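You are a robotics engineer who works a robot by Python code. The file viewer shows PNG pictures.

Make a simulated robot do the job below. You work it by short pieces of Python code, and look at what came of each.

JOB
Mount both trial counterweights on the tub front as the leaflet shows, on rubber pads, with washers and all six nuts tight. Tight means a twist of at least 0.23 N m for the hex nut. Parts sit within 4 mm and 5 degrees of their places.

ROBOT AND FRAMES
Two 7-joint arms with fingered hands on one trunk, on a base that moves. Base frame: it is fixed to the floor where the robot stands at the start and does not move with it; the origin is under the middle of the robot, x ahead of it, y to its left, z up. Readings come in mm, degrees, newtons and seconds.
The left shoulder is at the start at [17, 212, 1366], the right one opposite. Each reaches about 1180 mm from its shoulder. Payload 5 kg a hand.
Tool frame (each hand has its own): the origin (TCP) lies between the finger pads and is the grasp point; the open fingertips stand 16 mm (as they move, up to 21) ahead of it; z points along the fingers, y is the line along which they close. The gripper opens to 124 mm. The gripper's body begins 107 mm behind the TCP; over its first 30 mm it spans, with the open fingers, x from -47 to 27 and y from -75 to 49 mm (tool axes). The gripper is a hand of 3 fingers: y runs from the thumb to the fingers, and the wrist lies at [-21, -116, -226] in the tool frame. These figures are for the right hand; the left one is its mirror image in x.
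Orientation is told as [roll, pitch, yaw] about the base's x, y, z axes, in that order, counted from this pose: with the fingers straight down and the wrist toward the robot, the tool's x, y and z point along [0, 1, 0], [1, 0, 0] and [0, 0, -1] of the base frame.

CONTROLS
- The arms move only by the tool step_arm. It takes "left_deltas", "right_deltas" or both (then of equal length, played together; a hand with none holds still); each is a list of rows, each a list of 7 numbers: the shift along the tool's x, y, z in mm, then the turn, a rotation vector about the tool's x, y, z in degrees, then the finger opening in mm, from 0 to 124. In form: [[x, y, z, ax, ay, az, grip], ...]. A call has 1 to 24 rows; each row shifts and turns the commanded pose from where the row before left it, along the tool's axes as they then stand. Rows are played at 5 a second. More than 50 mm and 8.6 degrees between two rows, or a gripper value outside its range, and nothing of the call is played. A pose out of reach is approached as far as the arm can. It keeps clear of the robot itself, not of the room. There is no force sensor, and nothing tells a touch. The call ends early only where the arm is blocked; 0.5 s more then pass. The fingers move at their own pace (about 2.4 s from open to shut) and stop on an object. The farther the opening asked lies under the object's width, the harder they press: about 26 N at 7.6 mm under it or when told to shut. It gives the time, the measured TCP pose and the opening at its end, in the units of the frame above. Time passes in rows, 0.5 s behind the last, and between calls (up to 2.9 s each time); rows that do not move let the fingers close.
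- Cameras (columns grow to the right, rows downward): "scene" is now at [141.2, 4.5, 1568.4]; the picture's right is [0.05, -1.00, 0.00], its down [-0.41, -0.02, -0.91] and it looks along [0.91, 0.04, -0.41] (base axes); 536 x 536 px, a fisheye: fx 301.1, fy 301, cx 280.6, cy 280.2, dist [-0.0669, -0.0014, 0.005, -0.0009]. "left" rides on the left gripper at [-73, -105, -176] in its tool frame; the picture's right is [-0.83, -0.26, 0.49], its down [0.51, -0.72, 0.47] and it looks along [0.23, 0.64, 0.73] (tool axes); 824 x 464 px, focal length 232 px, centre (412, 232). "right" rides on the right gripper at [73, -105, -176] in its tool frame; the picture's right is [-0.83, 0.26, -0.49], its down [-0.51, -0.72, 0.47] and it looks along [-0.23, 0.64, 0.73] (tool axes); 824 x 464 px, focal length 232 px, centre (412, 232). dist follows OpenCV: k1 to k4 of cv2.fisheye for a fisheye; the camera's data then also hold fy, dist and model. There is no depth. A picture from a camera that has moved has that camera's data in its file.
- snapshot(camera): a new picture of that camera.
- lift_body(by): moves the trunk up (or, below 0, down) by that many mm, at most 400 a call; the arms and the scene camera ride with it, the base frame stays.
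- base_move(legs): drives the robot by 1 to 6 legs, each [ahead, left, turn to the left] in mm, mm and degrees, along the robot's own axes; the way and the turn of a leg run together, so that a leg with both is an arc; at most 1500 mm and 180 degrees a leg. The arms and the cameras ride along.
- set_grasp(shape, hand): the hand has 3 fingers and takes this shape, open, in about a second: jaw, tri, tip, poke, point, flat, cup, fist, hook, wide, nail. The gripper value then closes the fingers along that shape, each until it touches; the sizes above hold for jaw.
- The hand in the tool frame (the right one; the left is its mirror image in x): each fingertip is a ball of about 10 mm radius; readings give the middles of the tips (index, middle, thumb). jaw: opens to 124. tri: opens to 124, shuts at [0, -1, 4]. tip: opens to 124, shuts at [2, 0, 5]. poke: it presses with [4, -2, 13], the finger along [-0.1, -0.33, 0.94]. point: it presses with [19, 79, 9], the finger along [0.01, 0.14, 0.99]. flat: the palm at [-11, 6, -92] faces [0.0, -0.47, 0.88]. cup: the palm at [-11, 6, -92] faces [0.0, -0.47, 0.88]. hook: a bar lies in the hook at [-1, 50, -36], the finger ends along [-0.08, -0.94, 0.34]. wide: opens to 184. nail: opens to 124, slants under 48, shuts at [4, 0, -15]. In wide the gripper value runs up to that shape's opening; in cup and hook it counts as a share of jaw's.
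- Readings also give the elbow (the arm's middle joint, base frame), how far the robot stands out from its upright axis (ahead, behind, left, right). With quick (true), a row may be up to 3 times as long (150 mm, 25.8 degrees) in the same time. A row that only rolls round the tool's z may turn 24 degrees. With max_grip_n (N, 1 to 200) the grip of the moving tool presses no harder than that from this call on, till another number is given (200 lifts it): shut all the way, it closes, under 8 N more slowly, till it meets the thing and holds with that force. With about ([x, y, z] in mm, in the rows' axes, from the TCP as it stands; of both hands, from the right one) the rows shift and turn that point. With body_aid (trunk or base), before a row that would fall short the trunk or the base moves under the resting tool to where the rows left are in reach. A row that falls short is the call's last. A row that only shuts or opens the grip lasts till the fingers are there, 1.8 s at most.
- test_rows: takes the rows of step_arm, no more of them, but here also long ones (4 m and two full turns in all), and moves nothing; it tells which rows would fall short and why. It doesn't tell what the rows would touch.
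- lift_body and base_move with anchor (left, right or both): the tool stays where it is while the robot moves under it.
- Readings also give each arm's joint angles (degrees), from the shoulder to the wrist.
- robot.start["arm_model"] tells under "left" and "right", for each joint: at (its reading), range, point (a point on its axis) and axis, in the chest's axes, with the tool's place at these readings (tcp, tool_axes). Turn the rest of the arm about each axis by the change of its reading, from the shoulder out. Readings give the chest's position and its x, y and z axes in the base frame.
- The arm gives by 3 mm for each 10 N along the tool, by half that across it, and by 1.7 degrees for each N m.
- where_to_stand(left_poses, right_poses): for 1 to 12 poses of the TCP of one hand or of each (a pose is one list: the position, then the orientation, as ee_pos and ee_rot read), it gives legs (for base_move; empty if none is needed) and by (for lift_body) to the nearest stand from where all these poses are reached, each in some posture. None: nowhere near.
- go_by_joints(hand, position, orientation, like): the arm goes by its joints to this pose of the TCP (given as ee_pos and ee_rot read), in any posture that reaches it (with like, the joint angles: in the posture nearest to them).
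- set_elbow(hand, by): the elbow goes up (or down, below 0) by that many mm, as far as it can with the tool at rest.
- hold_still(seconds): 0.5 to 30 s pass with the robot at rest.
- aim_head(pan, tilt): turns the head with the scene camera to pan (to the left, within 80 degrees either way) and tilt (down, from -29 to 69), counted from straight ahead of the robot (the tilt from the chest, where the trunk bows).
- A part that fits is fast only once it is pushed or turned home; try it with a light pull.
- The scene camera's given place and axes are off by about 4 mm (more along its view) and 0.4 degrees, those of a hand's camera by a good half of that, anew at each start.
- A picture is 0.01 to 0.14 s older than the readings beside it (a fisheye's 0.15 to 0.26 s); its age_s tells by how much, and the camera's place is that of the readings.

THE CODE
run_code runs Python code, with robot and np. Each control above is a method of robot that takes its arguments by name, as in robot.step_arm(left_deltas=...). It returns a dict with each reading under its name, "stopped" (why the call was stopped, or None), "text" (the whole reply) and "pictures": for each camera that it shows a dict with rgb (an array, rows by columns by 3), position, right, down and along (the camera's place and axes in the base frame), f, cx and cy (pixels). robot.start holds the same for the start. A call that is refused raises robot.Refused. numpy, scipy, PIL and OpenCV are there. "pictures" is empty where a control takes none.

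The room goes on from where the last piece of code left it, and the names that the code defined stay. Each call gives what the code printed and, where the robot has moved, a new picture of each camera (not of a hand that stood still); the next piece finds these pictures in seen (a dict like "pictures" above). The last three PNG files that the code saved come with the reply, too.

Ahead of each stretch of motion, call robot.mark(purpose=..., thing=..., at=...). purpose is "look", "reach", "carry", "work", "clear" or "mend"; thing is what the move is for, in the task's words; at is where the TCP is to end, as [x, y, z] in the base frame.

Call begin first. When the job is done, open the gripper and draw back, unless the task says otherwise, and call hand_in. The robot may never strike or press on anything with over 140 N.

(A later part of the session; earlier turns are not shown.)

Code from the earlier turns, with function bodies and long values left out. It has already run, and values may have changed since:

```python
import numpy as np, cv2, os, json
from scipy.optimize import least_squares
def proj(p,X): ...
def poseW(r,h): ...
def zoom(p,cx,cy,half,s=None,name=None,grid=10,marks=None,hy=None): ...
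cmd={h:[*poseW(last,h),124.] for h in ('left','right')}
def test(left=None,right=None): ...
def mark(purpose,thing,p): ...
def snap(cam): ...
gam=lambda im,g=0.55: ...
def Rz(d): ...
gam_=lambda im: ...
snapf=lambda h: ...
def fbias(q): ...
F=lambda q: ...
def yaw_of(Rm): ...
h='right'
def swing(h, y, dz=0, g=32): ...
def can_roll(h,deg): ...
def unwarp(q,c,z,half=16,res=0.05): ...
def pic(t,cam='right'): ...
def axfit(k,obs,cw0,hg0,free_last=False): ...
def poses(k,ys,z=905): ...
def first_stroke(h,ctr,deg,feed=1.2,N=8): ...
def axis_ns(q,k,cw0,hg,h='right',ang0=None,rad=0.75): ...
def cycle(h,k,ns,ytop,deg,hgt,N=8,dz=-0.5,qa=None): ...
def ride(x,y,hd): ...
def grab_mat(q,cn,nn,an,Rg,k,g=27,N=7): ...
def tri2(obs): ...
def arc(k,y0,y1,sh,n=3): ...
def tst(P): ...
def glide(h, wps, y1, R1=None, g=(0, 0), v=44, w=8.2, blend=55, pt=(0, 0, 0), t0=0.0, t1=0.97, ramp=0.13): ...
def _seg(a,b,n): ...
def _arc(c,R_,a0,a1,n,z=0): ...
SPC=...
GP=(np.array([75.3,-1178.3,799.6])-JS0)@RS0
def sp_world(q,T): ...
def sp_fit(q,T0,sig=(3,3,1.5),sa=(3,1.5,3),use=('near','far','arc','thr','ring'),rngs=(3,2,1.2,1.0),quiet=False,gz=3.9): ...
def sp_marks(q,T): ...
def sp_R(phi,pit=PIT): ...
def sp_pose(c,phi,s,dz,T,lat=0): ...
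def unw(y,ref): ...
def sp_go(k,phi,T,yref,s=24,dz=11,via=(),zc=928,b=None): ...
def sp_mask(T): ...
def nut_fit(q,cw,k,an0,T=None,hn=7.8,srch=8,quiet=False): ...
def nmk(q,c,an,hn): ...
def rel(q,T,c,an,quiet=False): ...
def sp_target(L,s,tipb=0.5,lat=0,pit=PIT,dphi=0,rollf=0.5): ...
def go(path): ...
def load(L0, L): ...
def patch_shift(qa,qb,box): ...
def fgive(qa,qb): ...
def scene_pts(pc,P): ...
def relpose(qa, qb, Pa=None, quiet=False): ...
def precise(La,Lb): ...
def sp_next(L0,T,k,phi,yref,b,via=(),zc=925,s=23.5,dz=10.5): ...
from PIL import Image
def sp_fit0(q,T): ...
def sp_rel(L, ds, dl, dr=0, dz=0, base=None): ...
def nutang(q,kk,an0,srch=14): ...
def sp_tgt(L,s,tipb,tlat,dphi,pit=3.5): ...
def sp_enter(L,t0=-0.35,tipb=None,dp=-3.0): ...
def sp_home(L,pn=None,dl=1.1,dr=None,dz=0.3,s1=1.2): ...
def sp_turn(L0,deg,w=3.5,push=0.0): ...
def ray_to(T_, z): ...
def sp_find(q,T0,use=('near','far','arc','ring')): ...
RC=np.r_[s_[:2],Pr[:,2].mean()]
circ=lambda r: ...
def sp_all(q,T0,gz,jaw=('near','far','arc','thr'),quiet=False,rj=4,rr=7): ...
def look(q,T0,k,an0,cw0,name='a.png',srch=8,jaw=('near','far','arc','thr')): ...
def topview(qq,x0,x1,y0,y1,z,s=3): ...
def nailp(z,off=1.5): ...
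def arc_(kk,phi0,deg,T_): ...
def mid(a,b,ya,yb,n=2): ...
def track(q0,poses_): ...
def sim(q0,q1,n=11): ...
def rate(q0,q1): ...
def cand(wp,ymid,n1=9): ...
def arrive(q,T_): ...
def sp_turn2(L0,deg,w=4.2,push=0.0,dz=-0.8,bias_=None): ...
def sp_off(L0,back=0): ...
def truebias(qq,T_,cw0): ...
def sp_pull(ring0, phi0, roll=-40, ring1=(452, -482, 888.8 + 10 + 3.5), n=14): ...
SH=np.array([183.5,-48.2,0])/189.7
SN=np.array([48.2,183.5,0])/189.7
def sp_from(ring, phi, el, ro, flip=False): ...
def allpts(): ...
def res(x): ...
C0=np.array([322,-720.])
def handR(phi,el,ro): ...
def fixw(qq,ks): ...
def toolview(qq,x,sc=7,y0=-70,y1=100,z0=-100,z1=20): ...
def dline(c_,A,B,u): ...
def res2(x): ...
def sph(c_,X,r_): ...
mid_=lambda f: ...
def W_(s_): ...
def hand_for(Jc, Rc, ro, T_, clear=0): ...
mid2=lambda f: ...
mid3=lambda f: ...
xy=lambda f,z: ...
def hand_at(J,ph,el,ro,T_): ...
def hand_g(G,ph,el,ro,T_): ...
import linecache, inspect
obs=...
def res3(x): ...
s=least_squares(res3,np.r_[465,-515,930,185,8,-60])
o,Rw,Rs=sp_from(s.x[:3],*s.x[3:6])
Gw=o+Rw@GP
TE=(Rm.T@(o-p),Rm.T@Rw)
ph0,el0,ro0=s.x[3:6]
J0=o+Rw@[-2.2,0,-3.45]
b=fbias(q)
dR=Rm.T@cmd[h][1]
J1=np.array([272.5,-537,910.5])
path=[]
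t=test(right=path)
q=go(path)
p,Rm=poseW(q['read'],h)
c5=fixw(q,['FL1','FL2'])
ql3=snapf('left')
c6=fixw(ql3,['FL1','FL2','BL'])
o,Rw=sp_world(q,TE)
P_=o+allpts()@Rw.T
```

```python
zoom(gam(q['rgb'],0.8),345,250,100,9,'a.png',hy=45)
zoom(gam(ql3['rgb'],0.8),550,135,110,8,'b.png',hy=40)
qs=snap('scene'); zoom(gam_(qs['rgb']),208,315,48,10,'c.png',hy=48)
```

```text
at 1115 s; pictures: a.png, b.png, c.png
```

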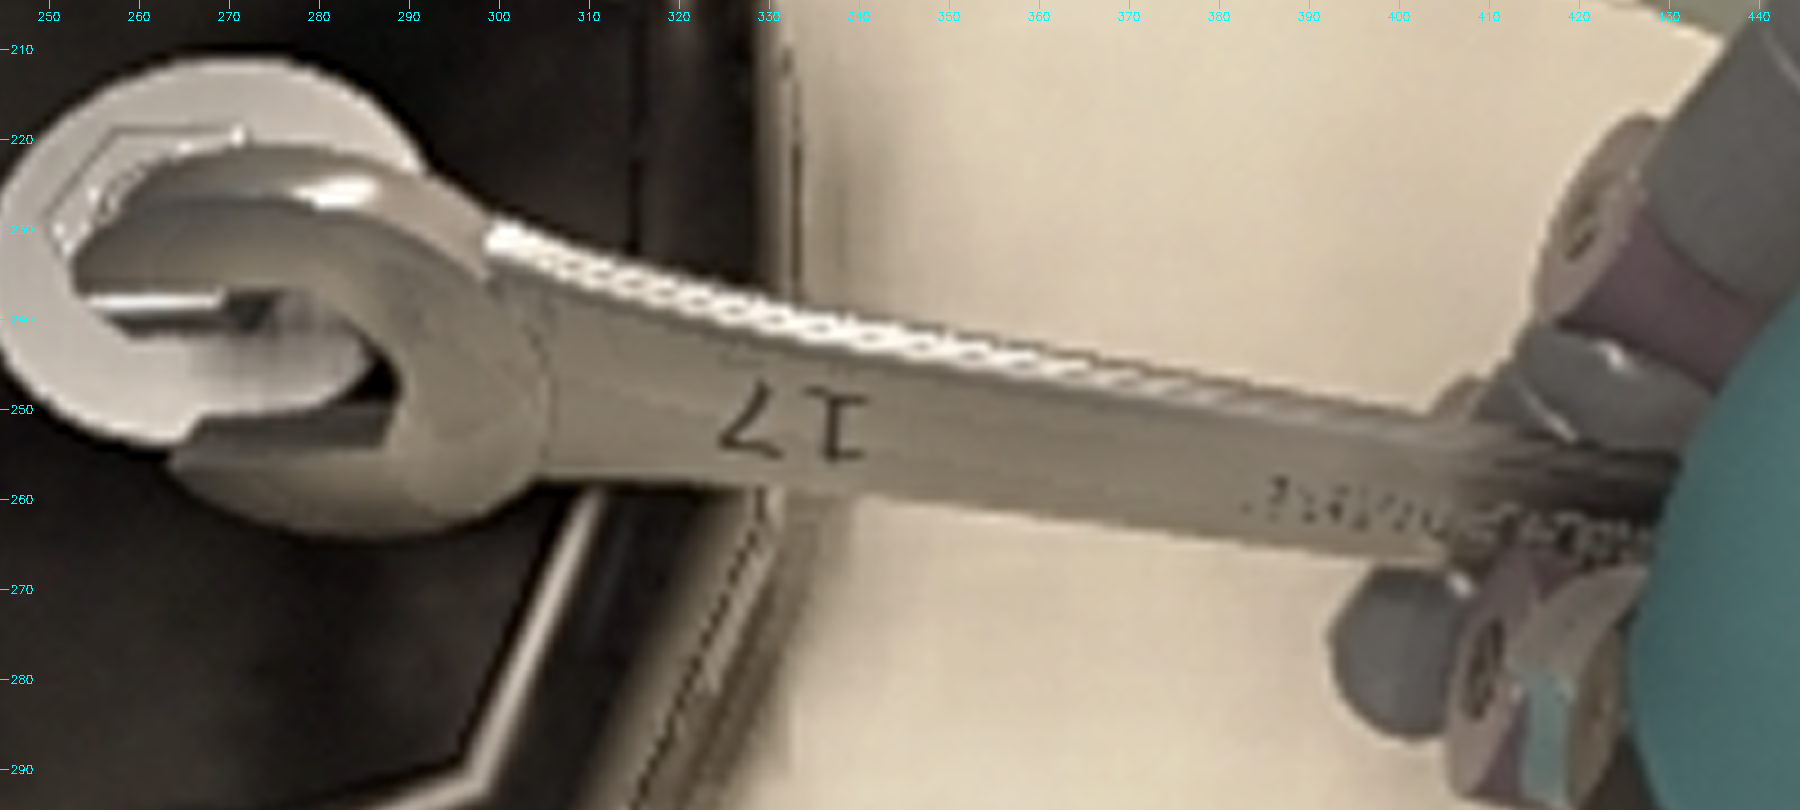

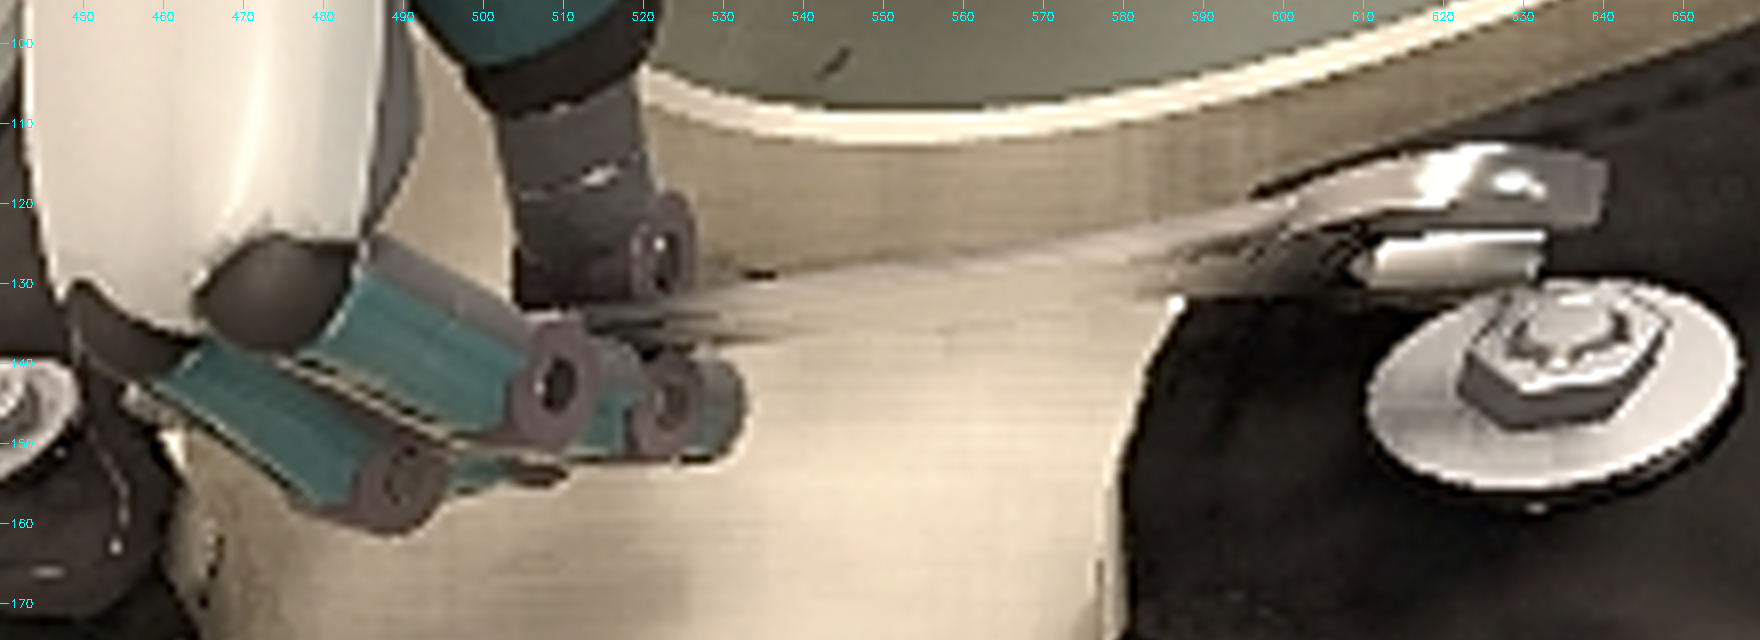

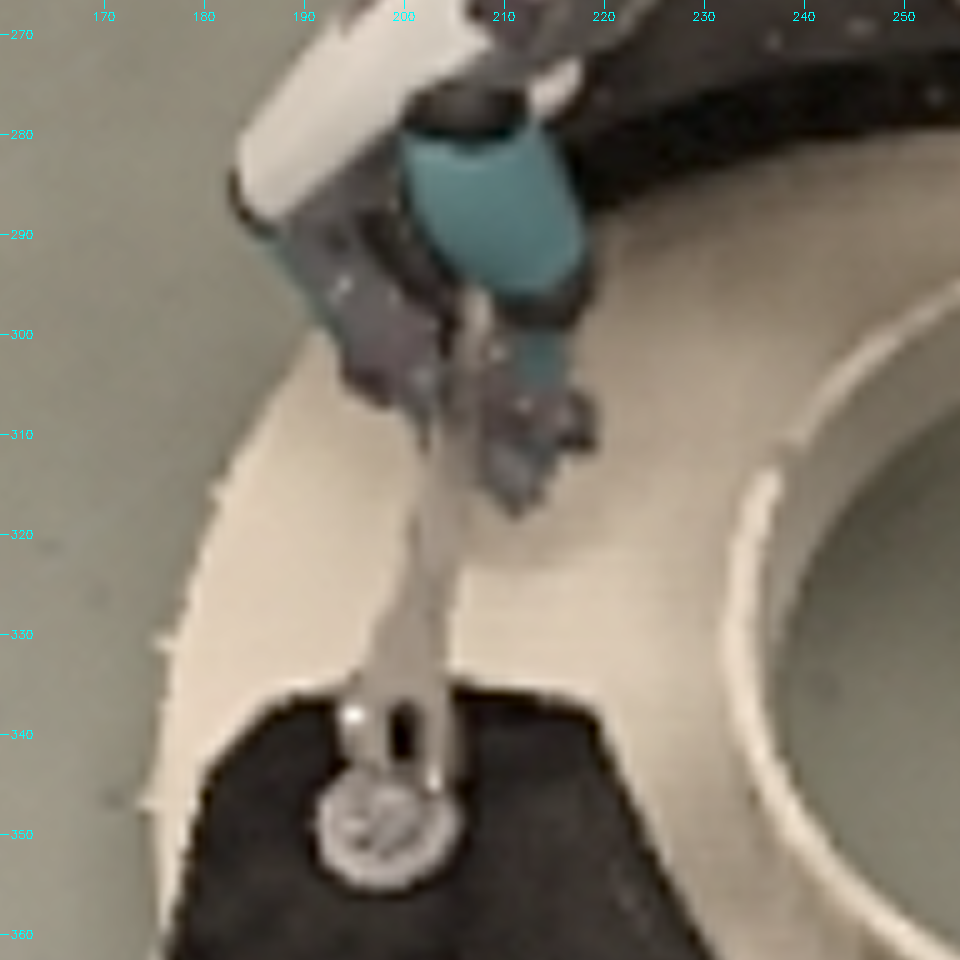

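```python
obs=[(c6,[12.9,-8.8,-6.9],(638.8,122)),(c6,[12.9,-8.8,0],(640.3,115)),(c6,[12.9,8.8,-6.9],(631.7,129.3)),(c6,[12.9,8.8,0],(632.5,123.8)),(c5,[-4.9,8.8,0],(287,254)),(c5,[-4.9,-8.8,0],(278.5,236.7)),(c5,[12.9,8.8,0],(263.5,255.5)),(c5,[12.9,-8.8,0],(253,237))]
def res3(x):
    o,Rw,_=sp_from(x[:3],*x[3:6]); e=[proj(c_,o+Rw@np.array(P,float))-u_ for c_,P,u_ in obs]
    def L(sg,z,a=50,b=175): return o+Rw@(-SH*a+SN*sg*W_(a)+[0,0,z]),o+Rw@(-SH*b+SN*sg*W_(b)+[0,0,z])
    e.append([dline(c5,*L(-1,-0.8),(340,243.8)),dline(c5,*L(-1,-0.8),(402,253.8)),dline(c5,*L(1,-0.8),(342,259.5)),dline(c5,*L(1,-0.8),(397,266.3)),dline(c6,*L(-1,-1.5),(550,127.3)),dline(c6,*L(1,-6),(530,137.5)),np.min(np.linalg.norm(proj(c6,o+(SPC['ring']-[0,0,6])@Rw.T)-(455.5,144.5),axis=1))*0.5])
    return np.concatenate(e)
s=least_squares(res3,np.r_[447,-515,900,185,-3,-60]); print(s.x,s.fun.round(1).tolist())
o,Rw,Rs=sp_from(s.x[:3],*s.x[3:6]); Gw=o+Rw@GP; print('jaw',o,'GP',Gw,'in tool',Rm.T@(Gw-p),(Rm.T@Rs).round(2).tolist())
P_=o+allpts()@Rw.T; print('lowest',P_[P_[:,2].argmin()])
zoom(gam(q['rgb'],1.1),345,250,100,9,'a.png',hy=42,marks=proj(c5,P_))
zoom(gam(ql3['rgb'],1.1),545,135,110,8,'b.png',hy=40,marks=proj(c6,P_))
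for X in np.array(q['read']['right_fingertips']):
    d=Rw.T@(p+Rm@X-o); print('tip: along',round(-d@SH,1),'across',round(d@SN,1),'off the middle plane',round(d[2]+3.4,1), (p+Rm@X).round(1))
```

```text
[ 441.1 -516.2  901.8  184.2   -2.4  -63.1] [-1.4, 0.7, -1.6, 0.7, -1.2, 0.3, -0.8, -0.7, -0.4, -0.6, -1.4, -0.1, -0.9, -1.0, -1.7, 0.8, -0.2, 0.5, -1.4, 0.1, -0.0, 1.0, 0.2]
jaw [ 252.  -528.8  909.1] GP [ 337.5 -519.2  904.8] in tool [ 31.3  -2.  -21.6] [[0.92, -0.32, -0.22], [-0.28, -0.17, -0.95], [0.26, 0.93, -0.24]]
lowest [ 443.4 -520.   894. ]
tip: along 101.1 across 29.9 off the middle plane -5.0 [ 351.8 -527.5  874.4]
tip: along 122.6 across 34.2 off the middle plane 8.9 [ 374.4 -540.3  876. ]
tip: along 112.9 across 27.8 off the middle plane -3.2 [ 363.8 -527.3  876.6]
at 1115 s; pictures: a.png, b.png
```

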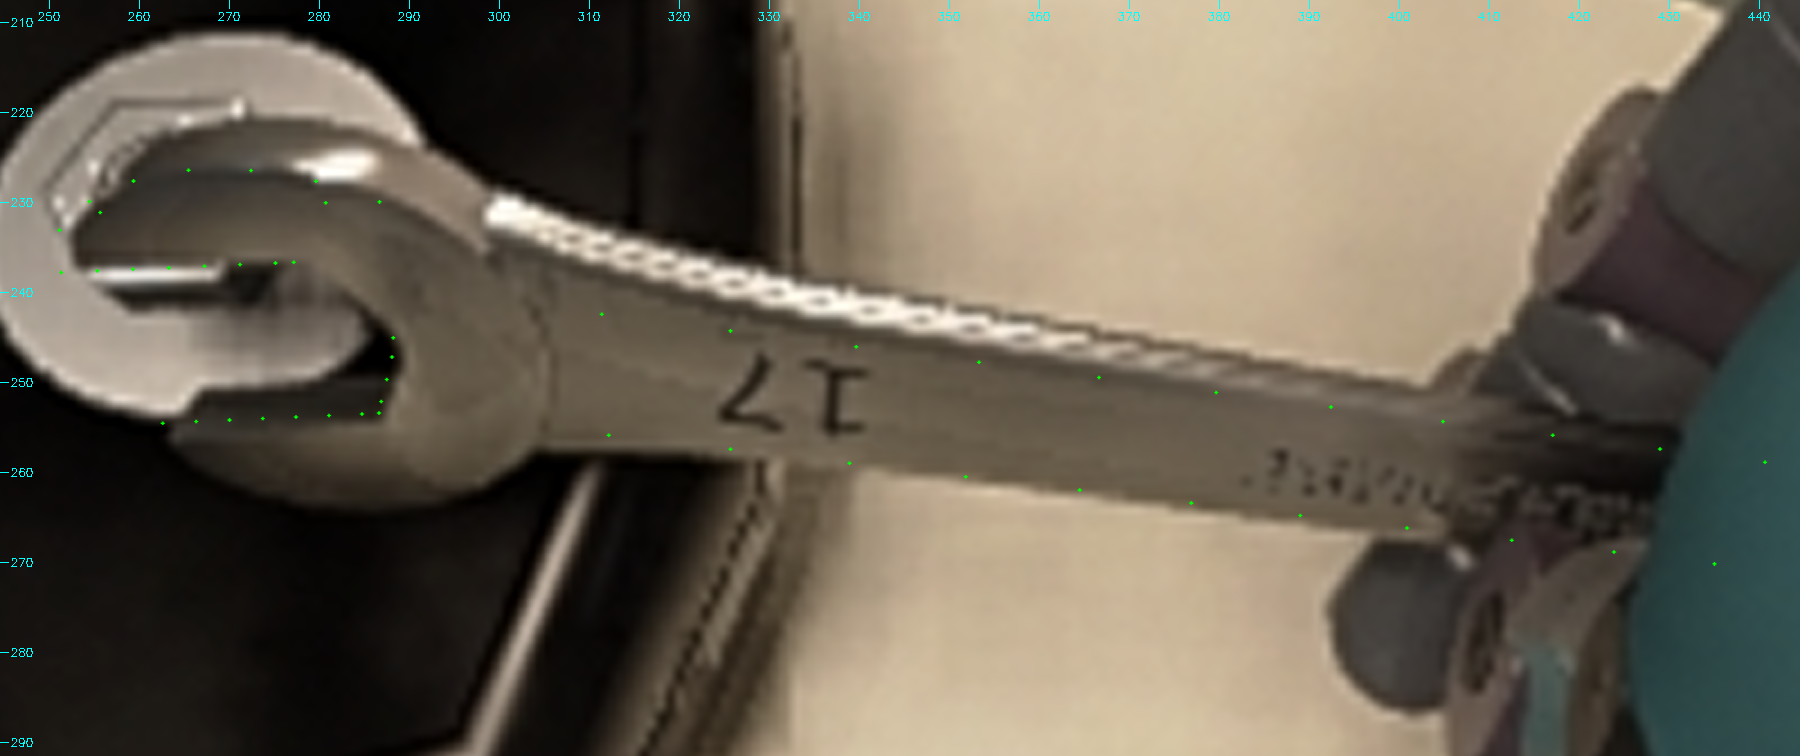

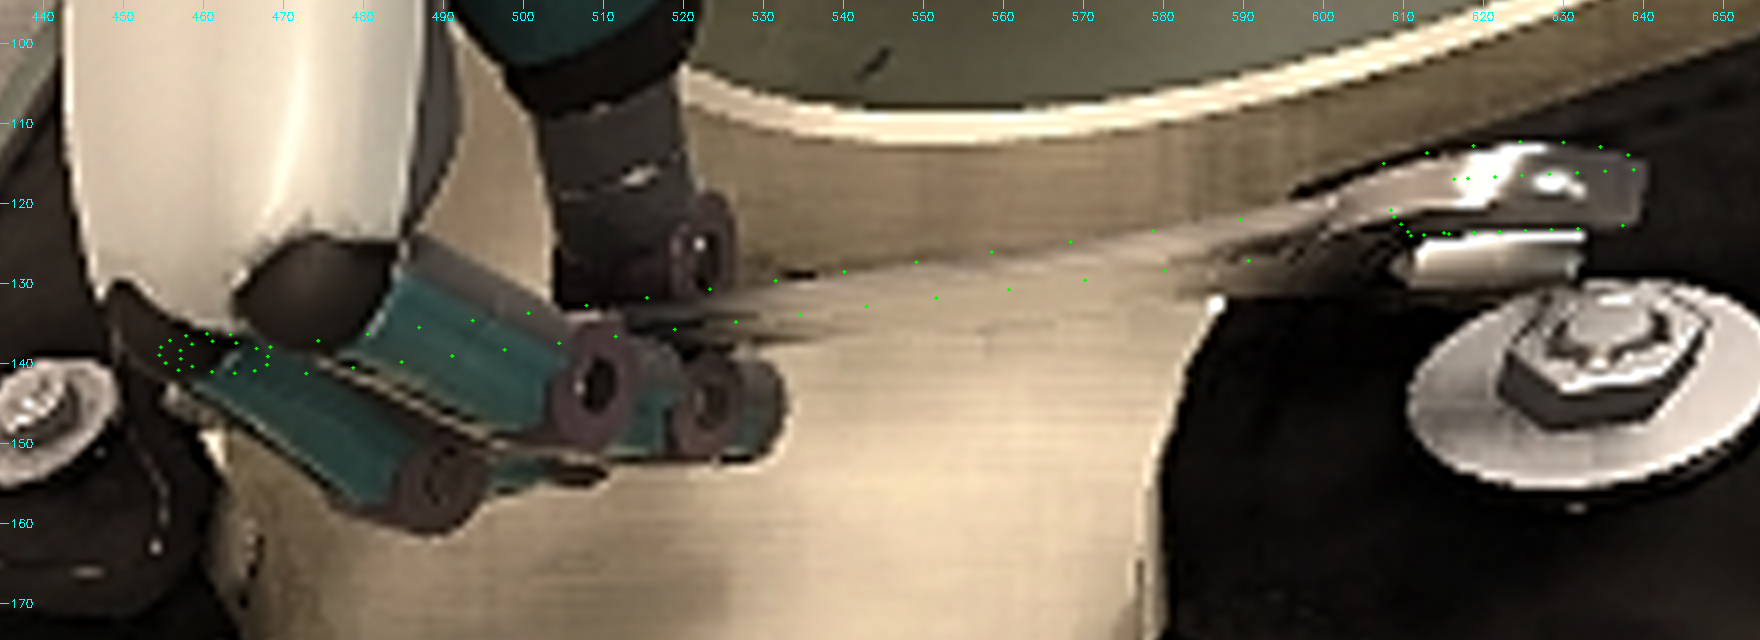

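```python
Cp=o+Rw@(-SH*108+[0,0,-3.4]); p0,R0c=cmd[h][0].copy(),cmd[h][1]; print(Cp)
path=[[Cp+Rz(6*f)@(p0-Cp)+[13.5*f,11*f,3.5*g],Rz(6*f)@R0c,0] for f,g in ((0.05,0.5),(0.3,1),(0.62,1),(0.88,1),(1,1))]
mark('mend','spanner',path[-1][0])
q=go(path); p,Rm=poseW(q['read'],h)
c5=fixw(q,['FL1']); ql3=snapf('left'); c6=fixw(ql3,['FL1','FL2'])
zoom(gam(q['rgb'],0.9),345,250,100,9,'a.png',hy=45)
zoom(gam(ql3['rgb'],0.9),535,142,110,8,'b.png',hy=42)
```

```text
[ 359.3 -517.8  903. ]
t 1116.6 yaw 84.3 g 0.0 [[9.9, 4.4, 5.6], [-16.0, 2.7, 2.7], [0.0, -0.8, 0.7]] bias [ 1.9 -0.6  0.2] dyaw -0.45
right FL1 [ 0.4  0.6 -0. ]
[-0.1 -0.4  0.1 -0.   0.   0. ]
left FL1 [ 2.8  3.  -0. ]
left FL2 [ 1.9  2.6 -0. ]
[-0.9 -0.3  1.1 -0.1  0.1 -0.2]
at 1117 s; pictures: scene, right, a.png, b.png
```

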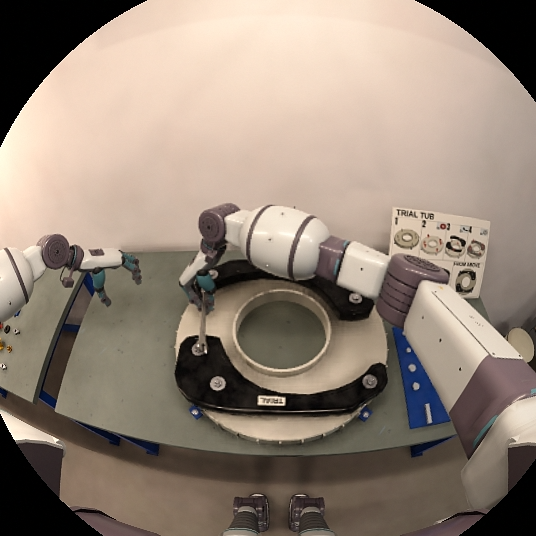

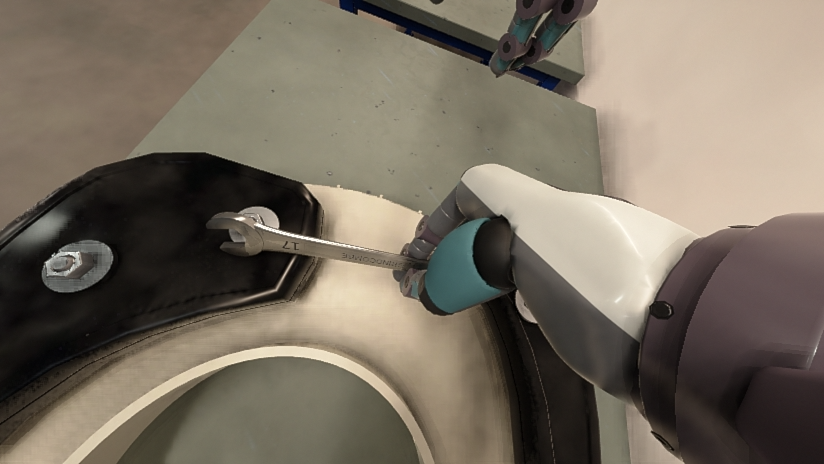

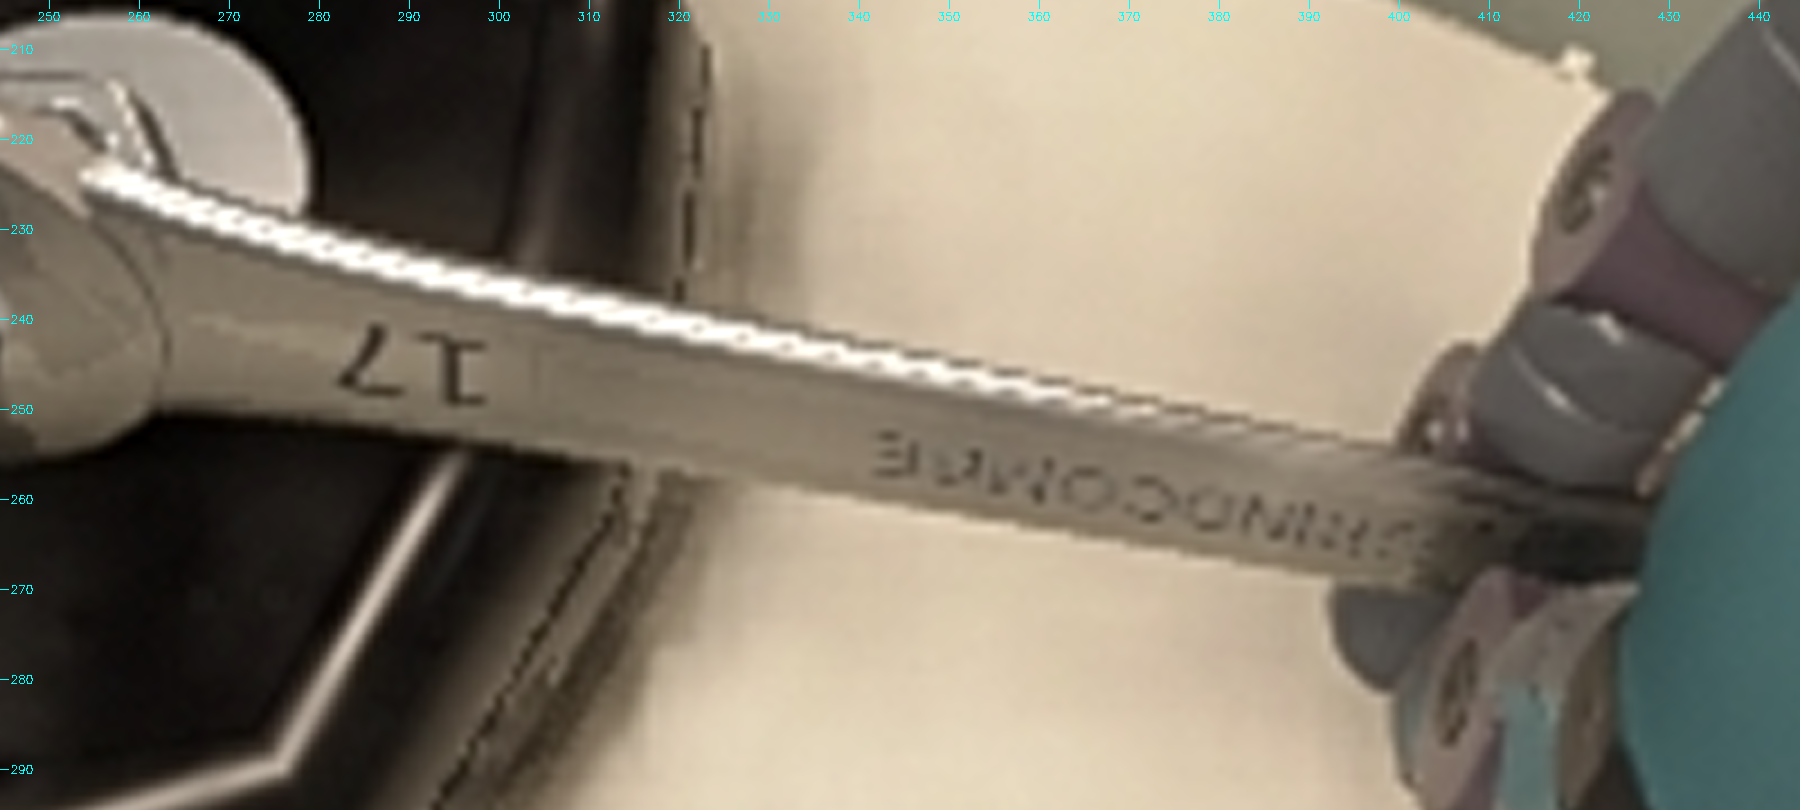

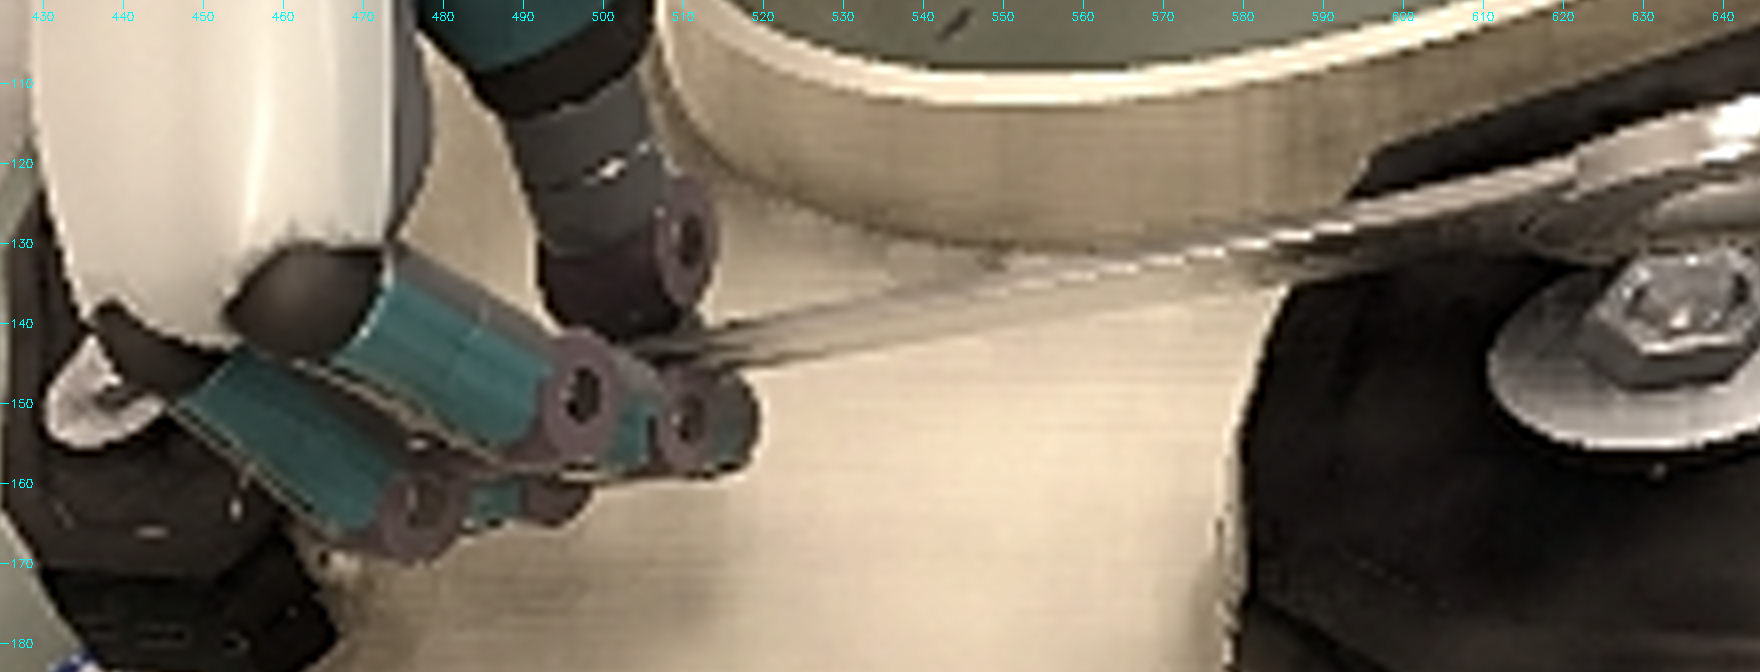

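```python
zoom(gam(q['rgb'],0.8),255,238,60,14,'a.png',hy=36)
zoom(gam(ql3['rgb'],0.8),640,128,60,14,'b.png',hy=32)
qs=snap('scene'); zoom(gam_(qs['rgb']),208,320,48,10,'c.png',hy=48)
```

```text
at 1117 s; pictures: a.png, b.png, c.png
```

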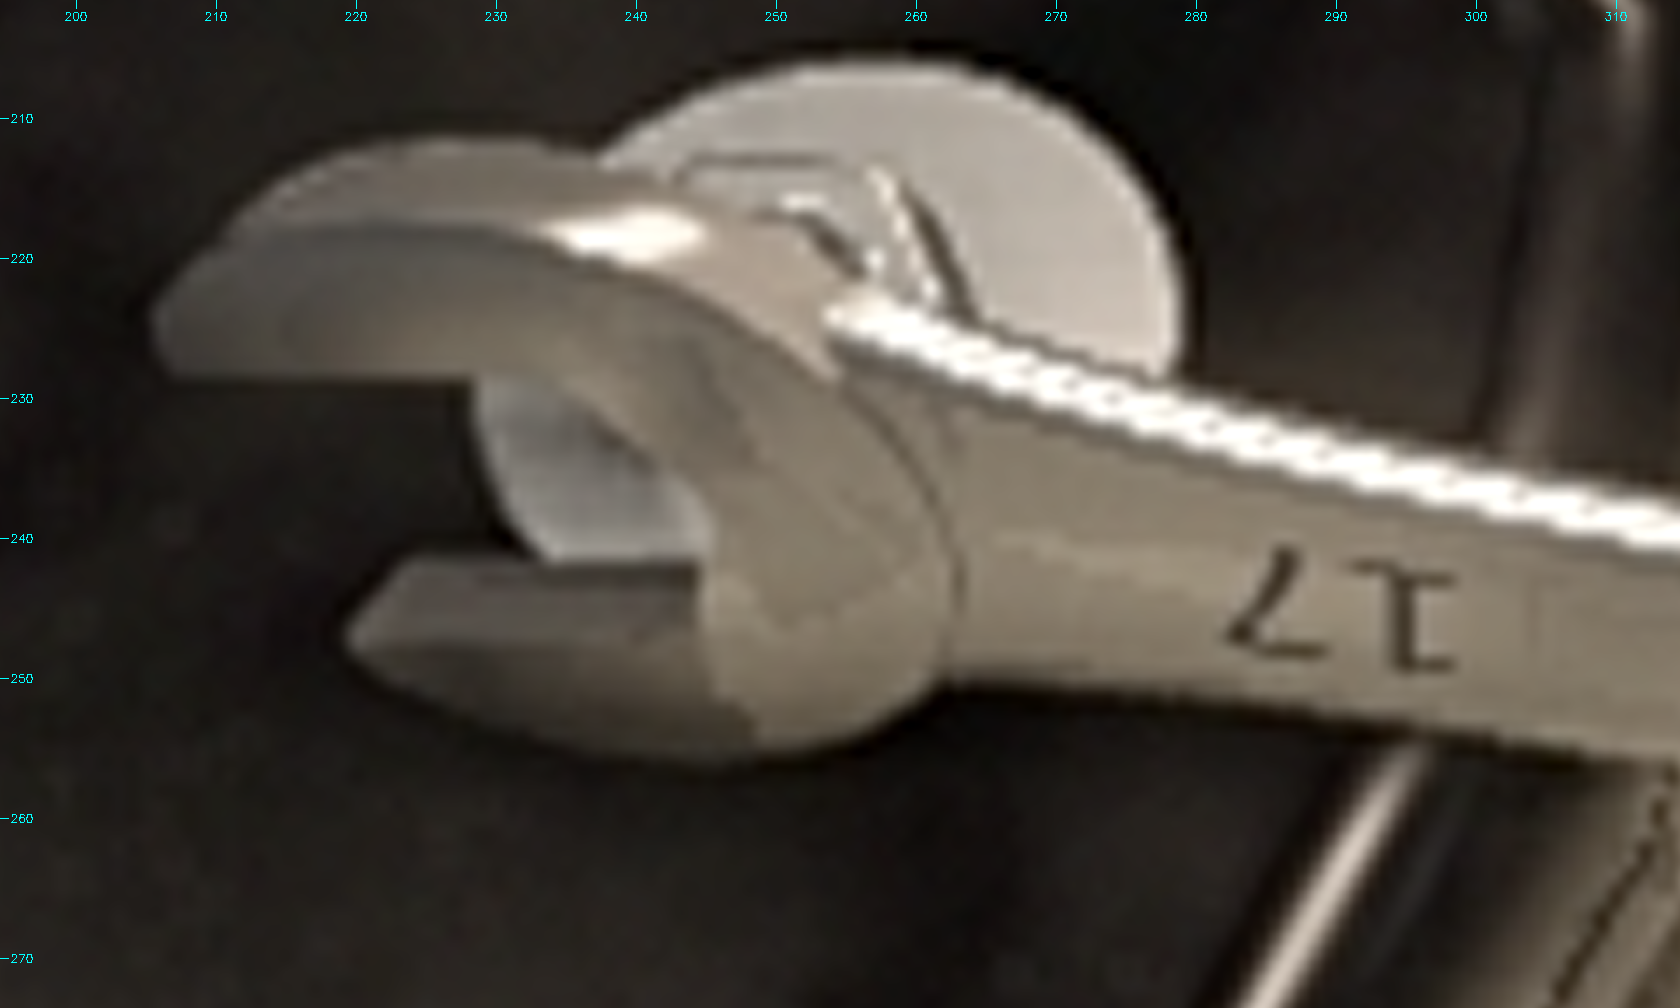

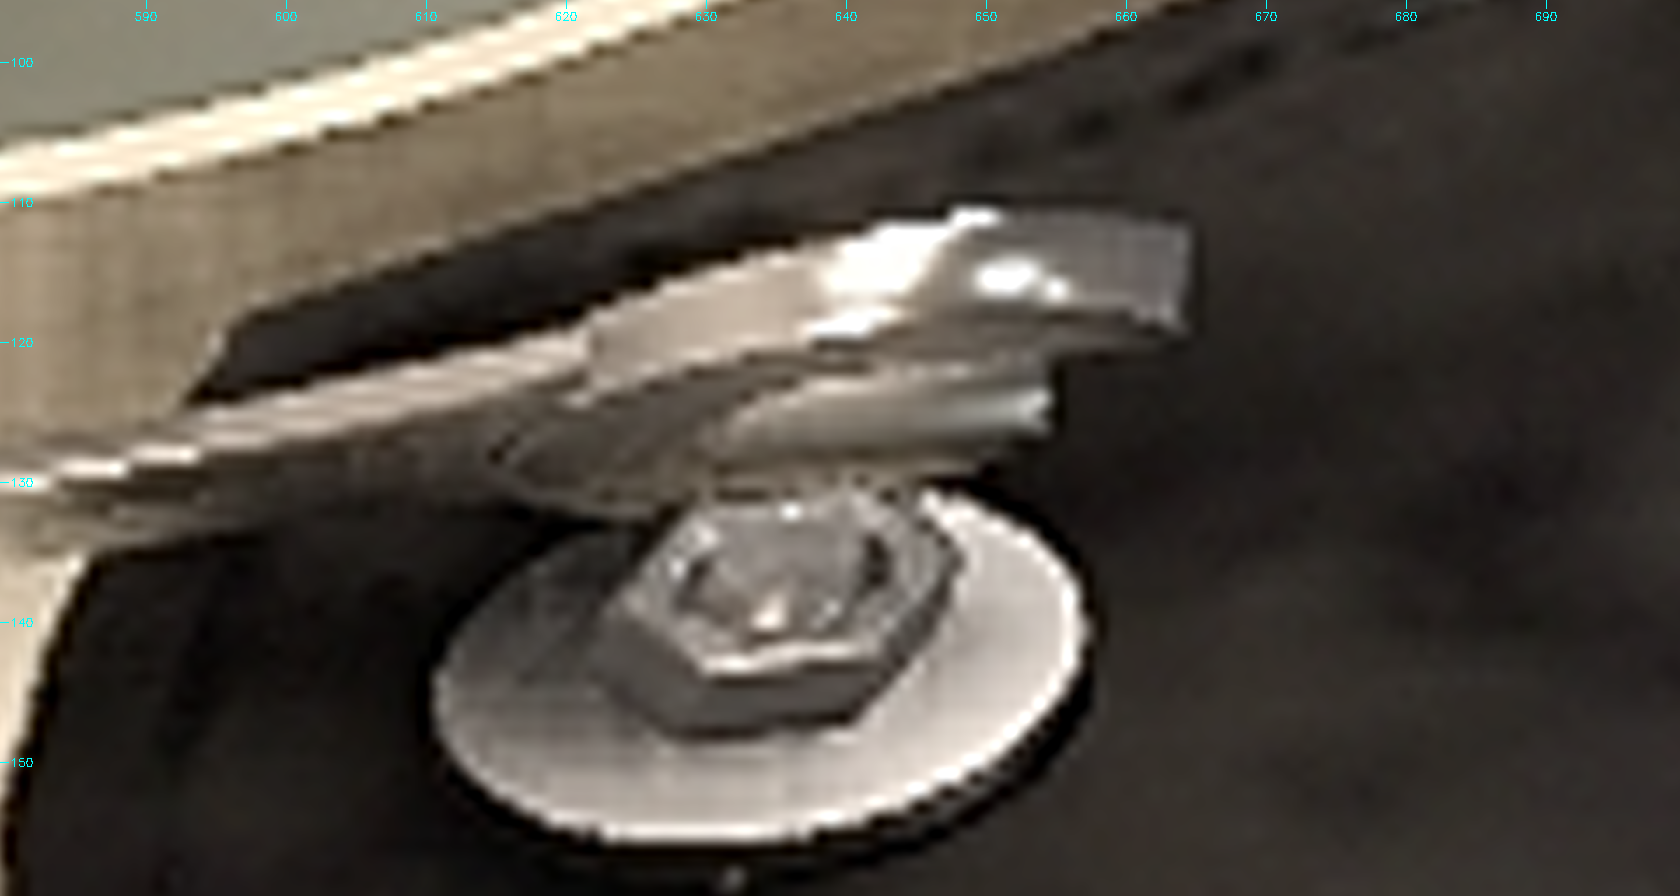

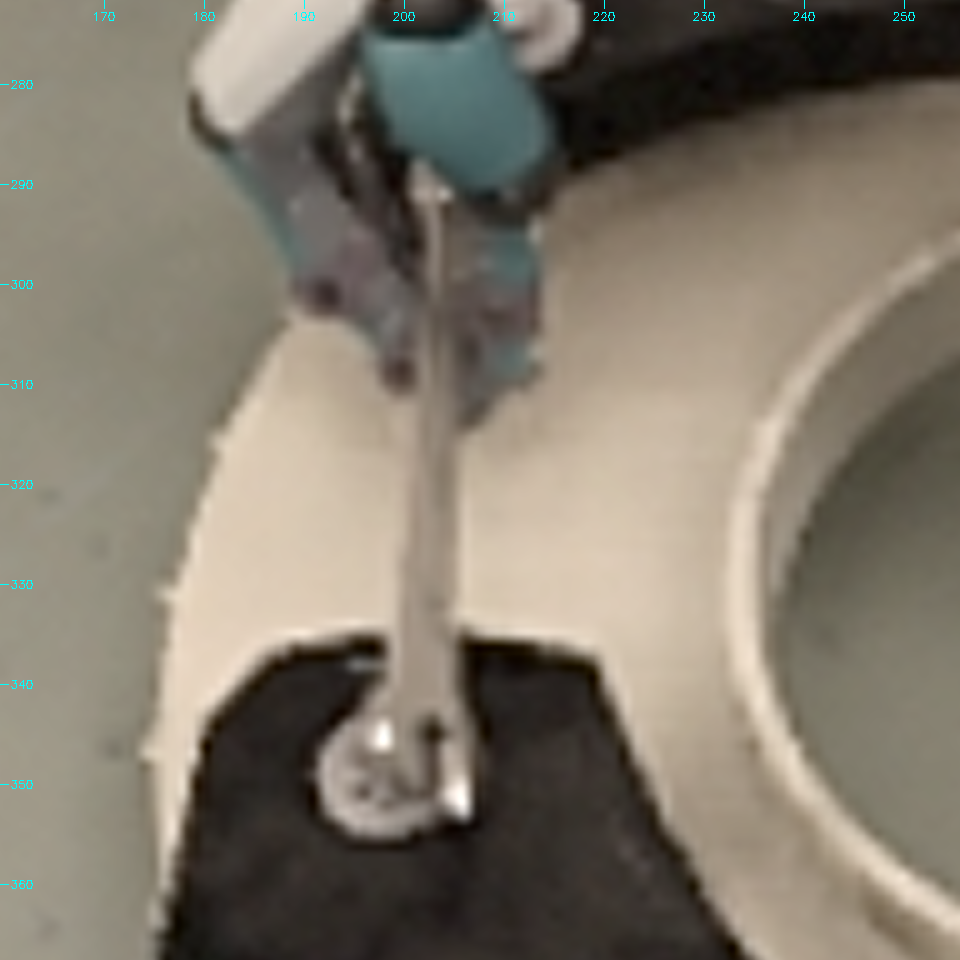

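```python
obs=[(c6,[12.9,-8.8,-6.9],(664.2,119.3)),(c6,[12.9,-8.8,0],(664.8,112.5)),(c6,[12.9,8.8,-6.9],(654.3,126)),(c5,[-4.9,8.8,0],(245,247.5)),(c5,[-4.9,-8.8,0],(234,228.7)),(c5,[12.9,8.8,0],(219.5,247)),(c5,[12.9,-8.8,0],(207,228.3))]
def res3(x):
    o,Rw,_=sp_from(x[:3],*x[3:6]); e=[proj(c_,o+Rw@np.array(P,float))-u_ for c_,P,u_ in obs]
    def L(sg,z,a=50,b=175): return o+Rw@(-SH*a+SN*sg*W_(a)+[0,0,z]),o+Rw@(-SH*b+SN*sg*W_(b)+[0,0,z])
    e.append([dline(c5,*L(-1,-0.8),(310,240.5)),dline(c5,*L(-1,-0.8),(395,256.5)),dline(c5,*L(1,-0.8),(330,259)),dline(c5,*L(1,-0.8),(392,269.7)),dline(c6,*L(-1,-1.5),(560,131.2)),dline(c6,*L(-1,-1.5),(515,140.5)),dline(c6,*L(1,-6),(520,145.5)),dline(c6,*L(1,-6),(570,137.8))])
    return np.concatenate(e)
s=least_squares(res3,np.r_[420,-505,900,190,-3,-60]); print(s.x,s.fun.round(1).tolist())
o,Rw,Rs=sp_from(s.x[:3],*s.x[3:6]); Gw=o+Rw@GP; print('jaw',o,'GP',Gw,'in tool',Rm.T@(Gw-p),(Rm.T@Rs).round(2).tolist())
P_=o+allpts()@Rw.T; Pb=o+(allpts()-[0,0,6.9])@Rw.T; print('lowest',Pb[np.argmin(Pb[:,2]+1000*(Pb[:,0]>280))])
zoom(gam(q['rgb'],1.1),320,250,118,8,'a.png',hy=42,marks=proj(c5,P_))
for X in np.array(q['read']['right_fingertips']):
    d=Rw.T@(p+Rm@X-o); print('tip: along',round(-d@SH,1),'across',round(d@SN,1),'off the middle plane',round(d[2]+3.4,1), (p+Rm@X).round(1))
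im=topview(q,90,330,-680,-440,888.8,4); Image.fromarray(im).save('b.png')
print(p,Rm.round(2))
```

```text
[ 422.3 -505.8  895.6  188.2   -4.   -59.3] [-1.4, 0.6, -1.2, 0.1, -0.5, 0.5, -1.2, -0.8, -0.9, -0.5, -0.4, 0.1, -0.4, 0.3, -0.2, -0.2, -1.4, 1.1, 0.3, -0.5, 0.3, 0.4]
jaw [ 234.8 -531.6  908. ] GP [ 319.3 -516.2  901.1] in tool [59.4 -8.  -5.5] [[0.94, -0.29, -0.18], [-0.26, -0.24, -0.94], [0.23, 0.93, -0.3]]
lowest [ 278.1 -522.6  894.5]
tip: along 133.2 across 21.0 off the middle plane -5.7 [ 365.2 -515.7  876.2]
tip: along 157.8 across 26.3 off the middle plane 1.6 [ 390.6 -521.   873.6]
tip: along 142.3 across 20.6 off the middle plane 2.5 [ 375.4 -521.1  880. ]
[ 375.7 -520.1  880.5] [[-1.   0.1 -0.3]
 [ 0.2  0.9 -0.3]
 [ 0.2 -0.3 -0.9]]
at 1117 s; pictures: a.png, b.png
```

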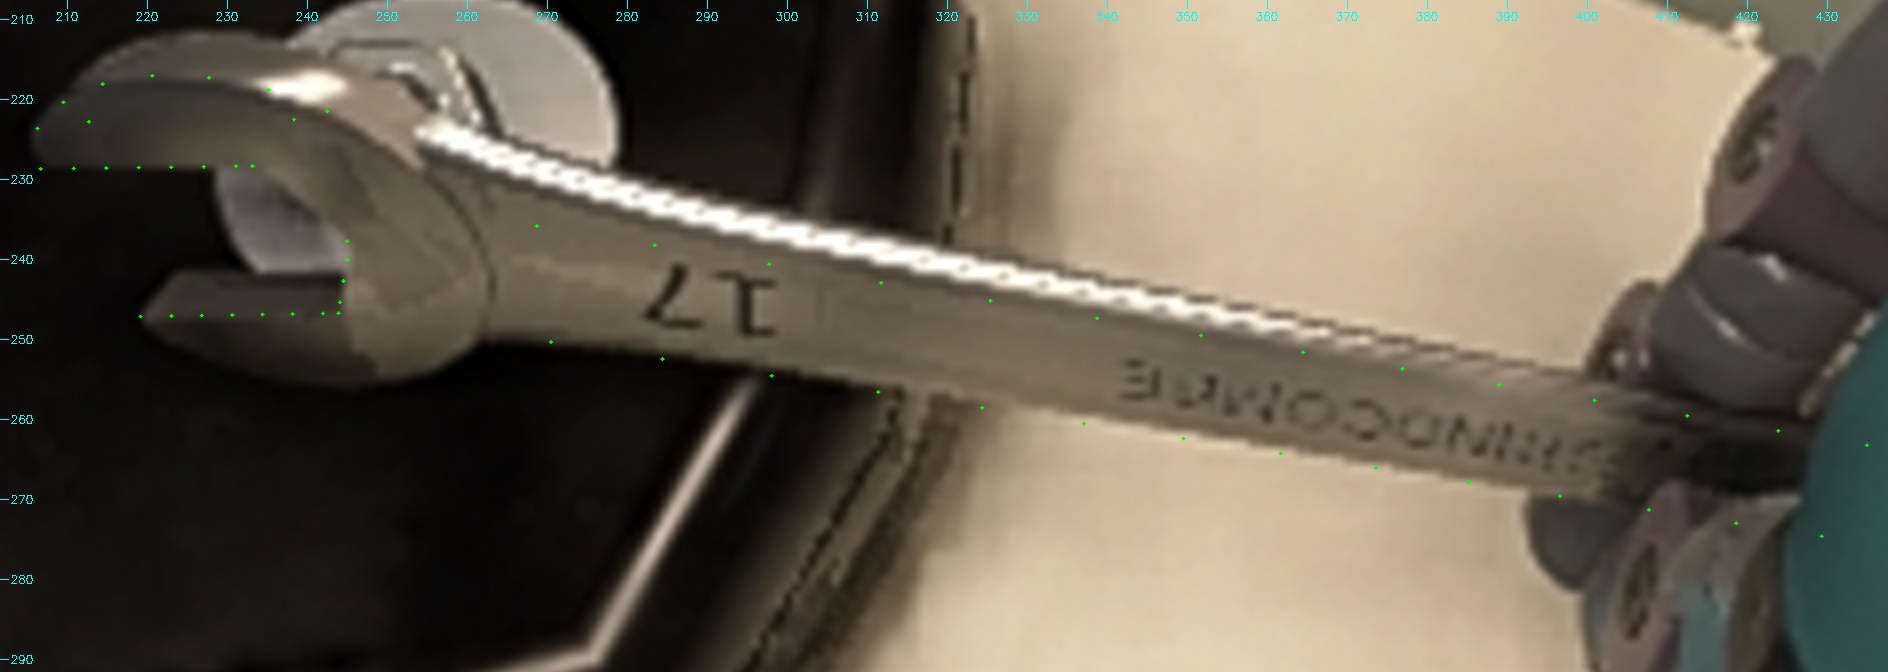

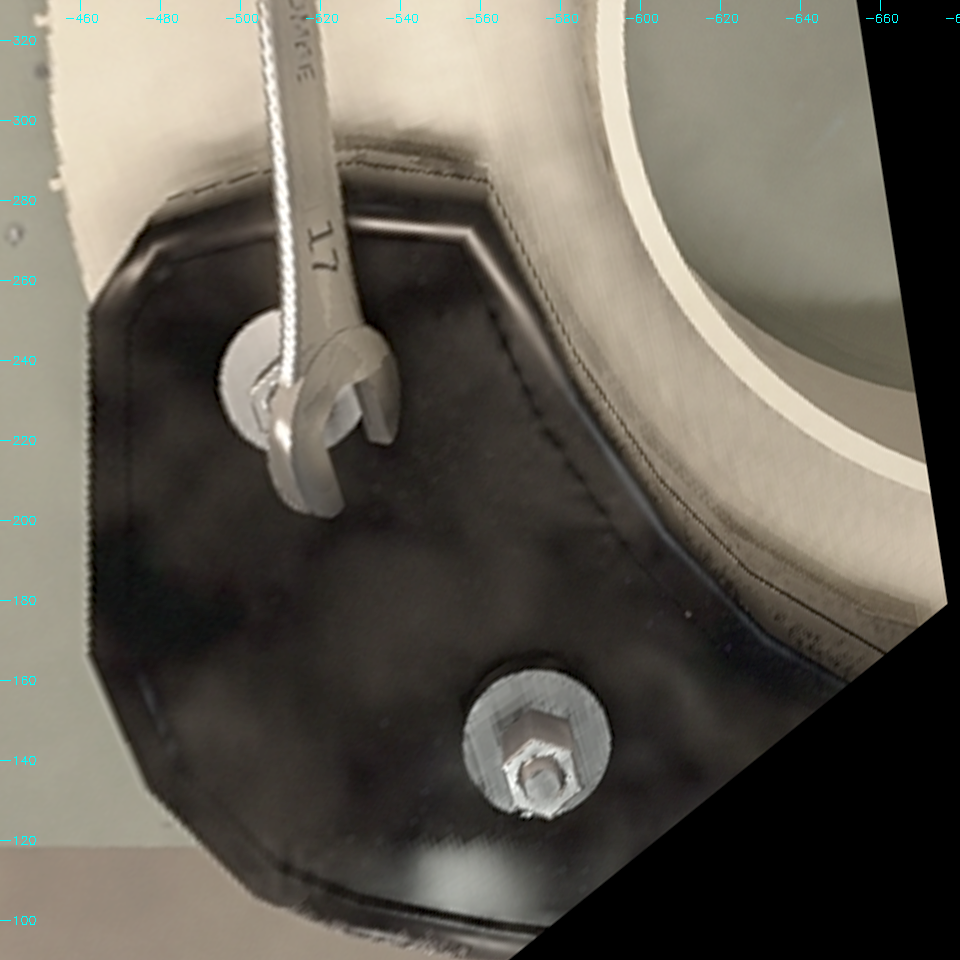

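```python
Cp=o+Rw@(-SH*142+[0,0,-3.4]); p0,R0c=cmd[h][0].copy(),cmd[h][1]; print(Cp)
path=[[Cp+Rz(-2.5*f)@(p0-Cp)+[-38*f,-20*f,2.0*min(1,3*f)],Rz(-2.5*f)@R0c,0] for f in (0.12,0.4,0.68,0.9,1)]
t=test(right=path); assert 'every row' in t['text']
mark('mend','spanner',path[-1][0])
q=go(path); p,Rm=poseW(q['read'],h)
c5=fixw(q,['FL1']); ql3=snapf('left'); c6=fixw(ql3,['FL1','FL2'])
zoom(gam(q['rgb'],0.9),310,250,135,7,'a.png',hy=55)
zoom(gam(ql3['rgb'],0.9),610,125,130,7,'b.png',hy=48)
```

```text
[ 374.5 -508.5  896.4]
5 rows: every row is in reach
right fingertips at the last pose, as now bent (base frame): [[1147.0, -294.0, 879.0], [1171.0, -283.0, 876.0], [1159.0, -293.0, 882.0]]
t 1118.1 yaw 81.8 g 0.0 [[9.4, -1.2, 2.7], [-15.9, -1.1, 2.6], [-2.3, 4.2, -0.8]] bias [ 3.5 -1.1 -0.7] dyaw -0.49
right FL1 [ 0.2  0.5 -0. ]
[-0.1 -0.3  0.1 -0.   0.   0. ]
left FL1 [ 3.1  3.1 -0. ]
left FL2 [ 2.   2.8 -0. ]
[-0.9 -0.1  1.3 -0.1  0.1 -0.2]
at 1118 s; pictures: scene, right, a.png, b.png
```

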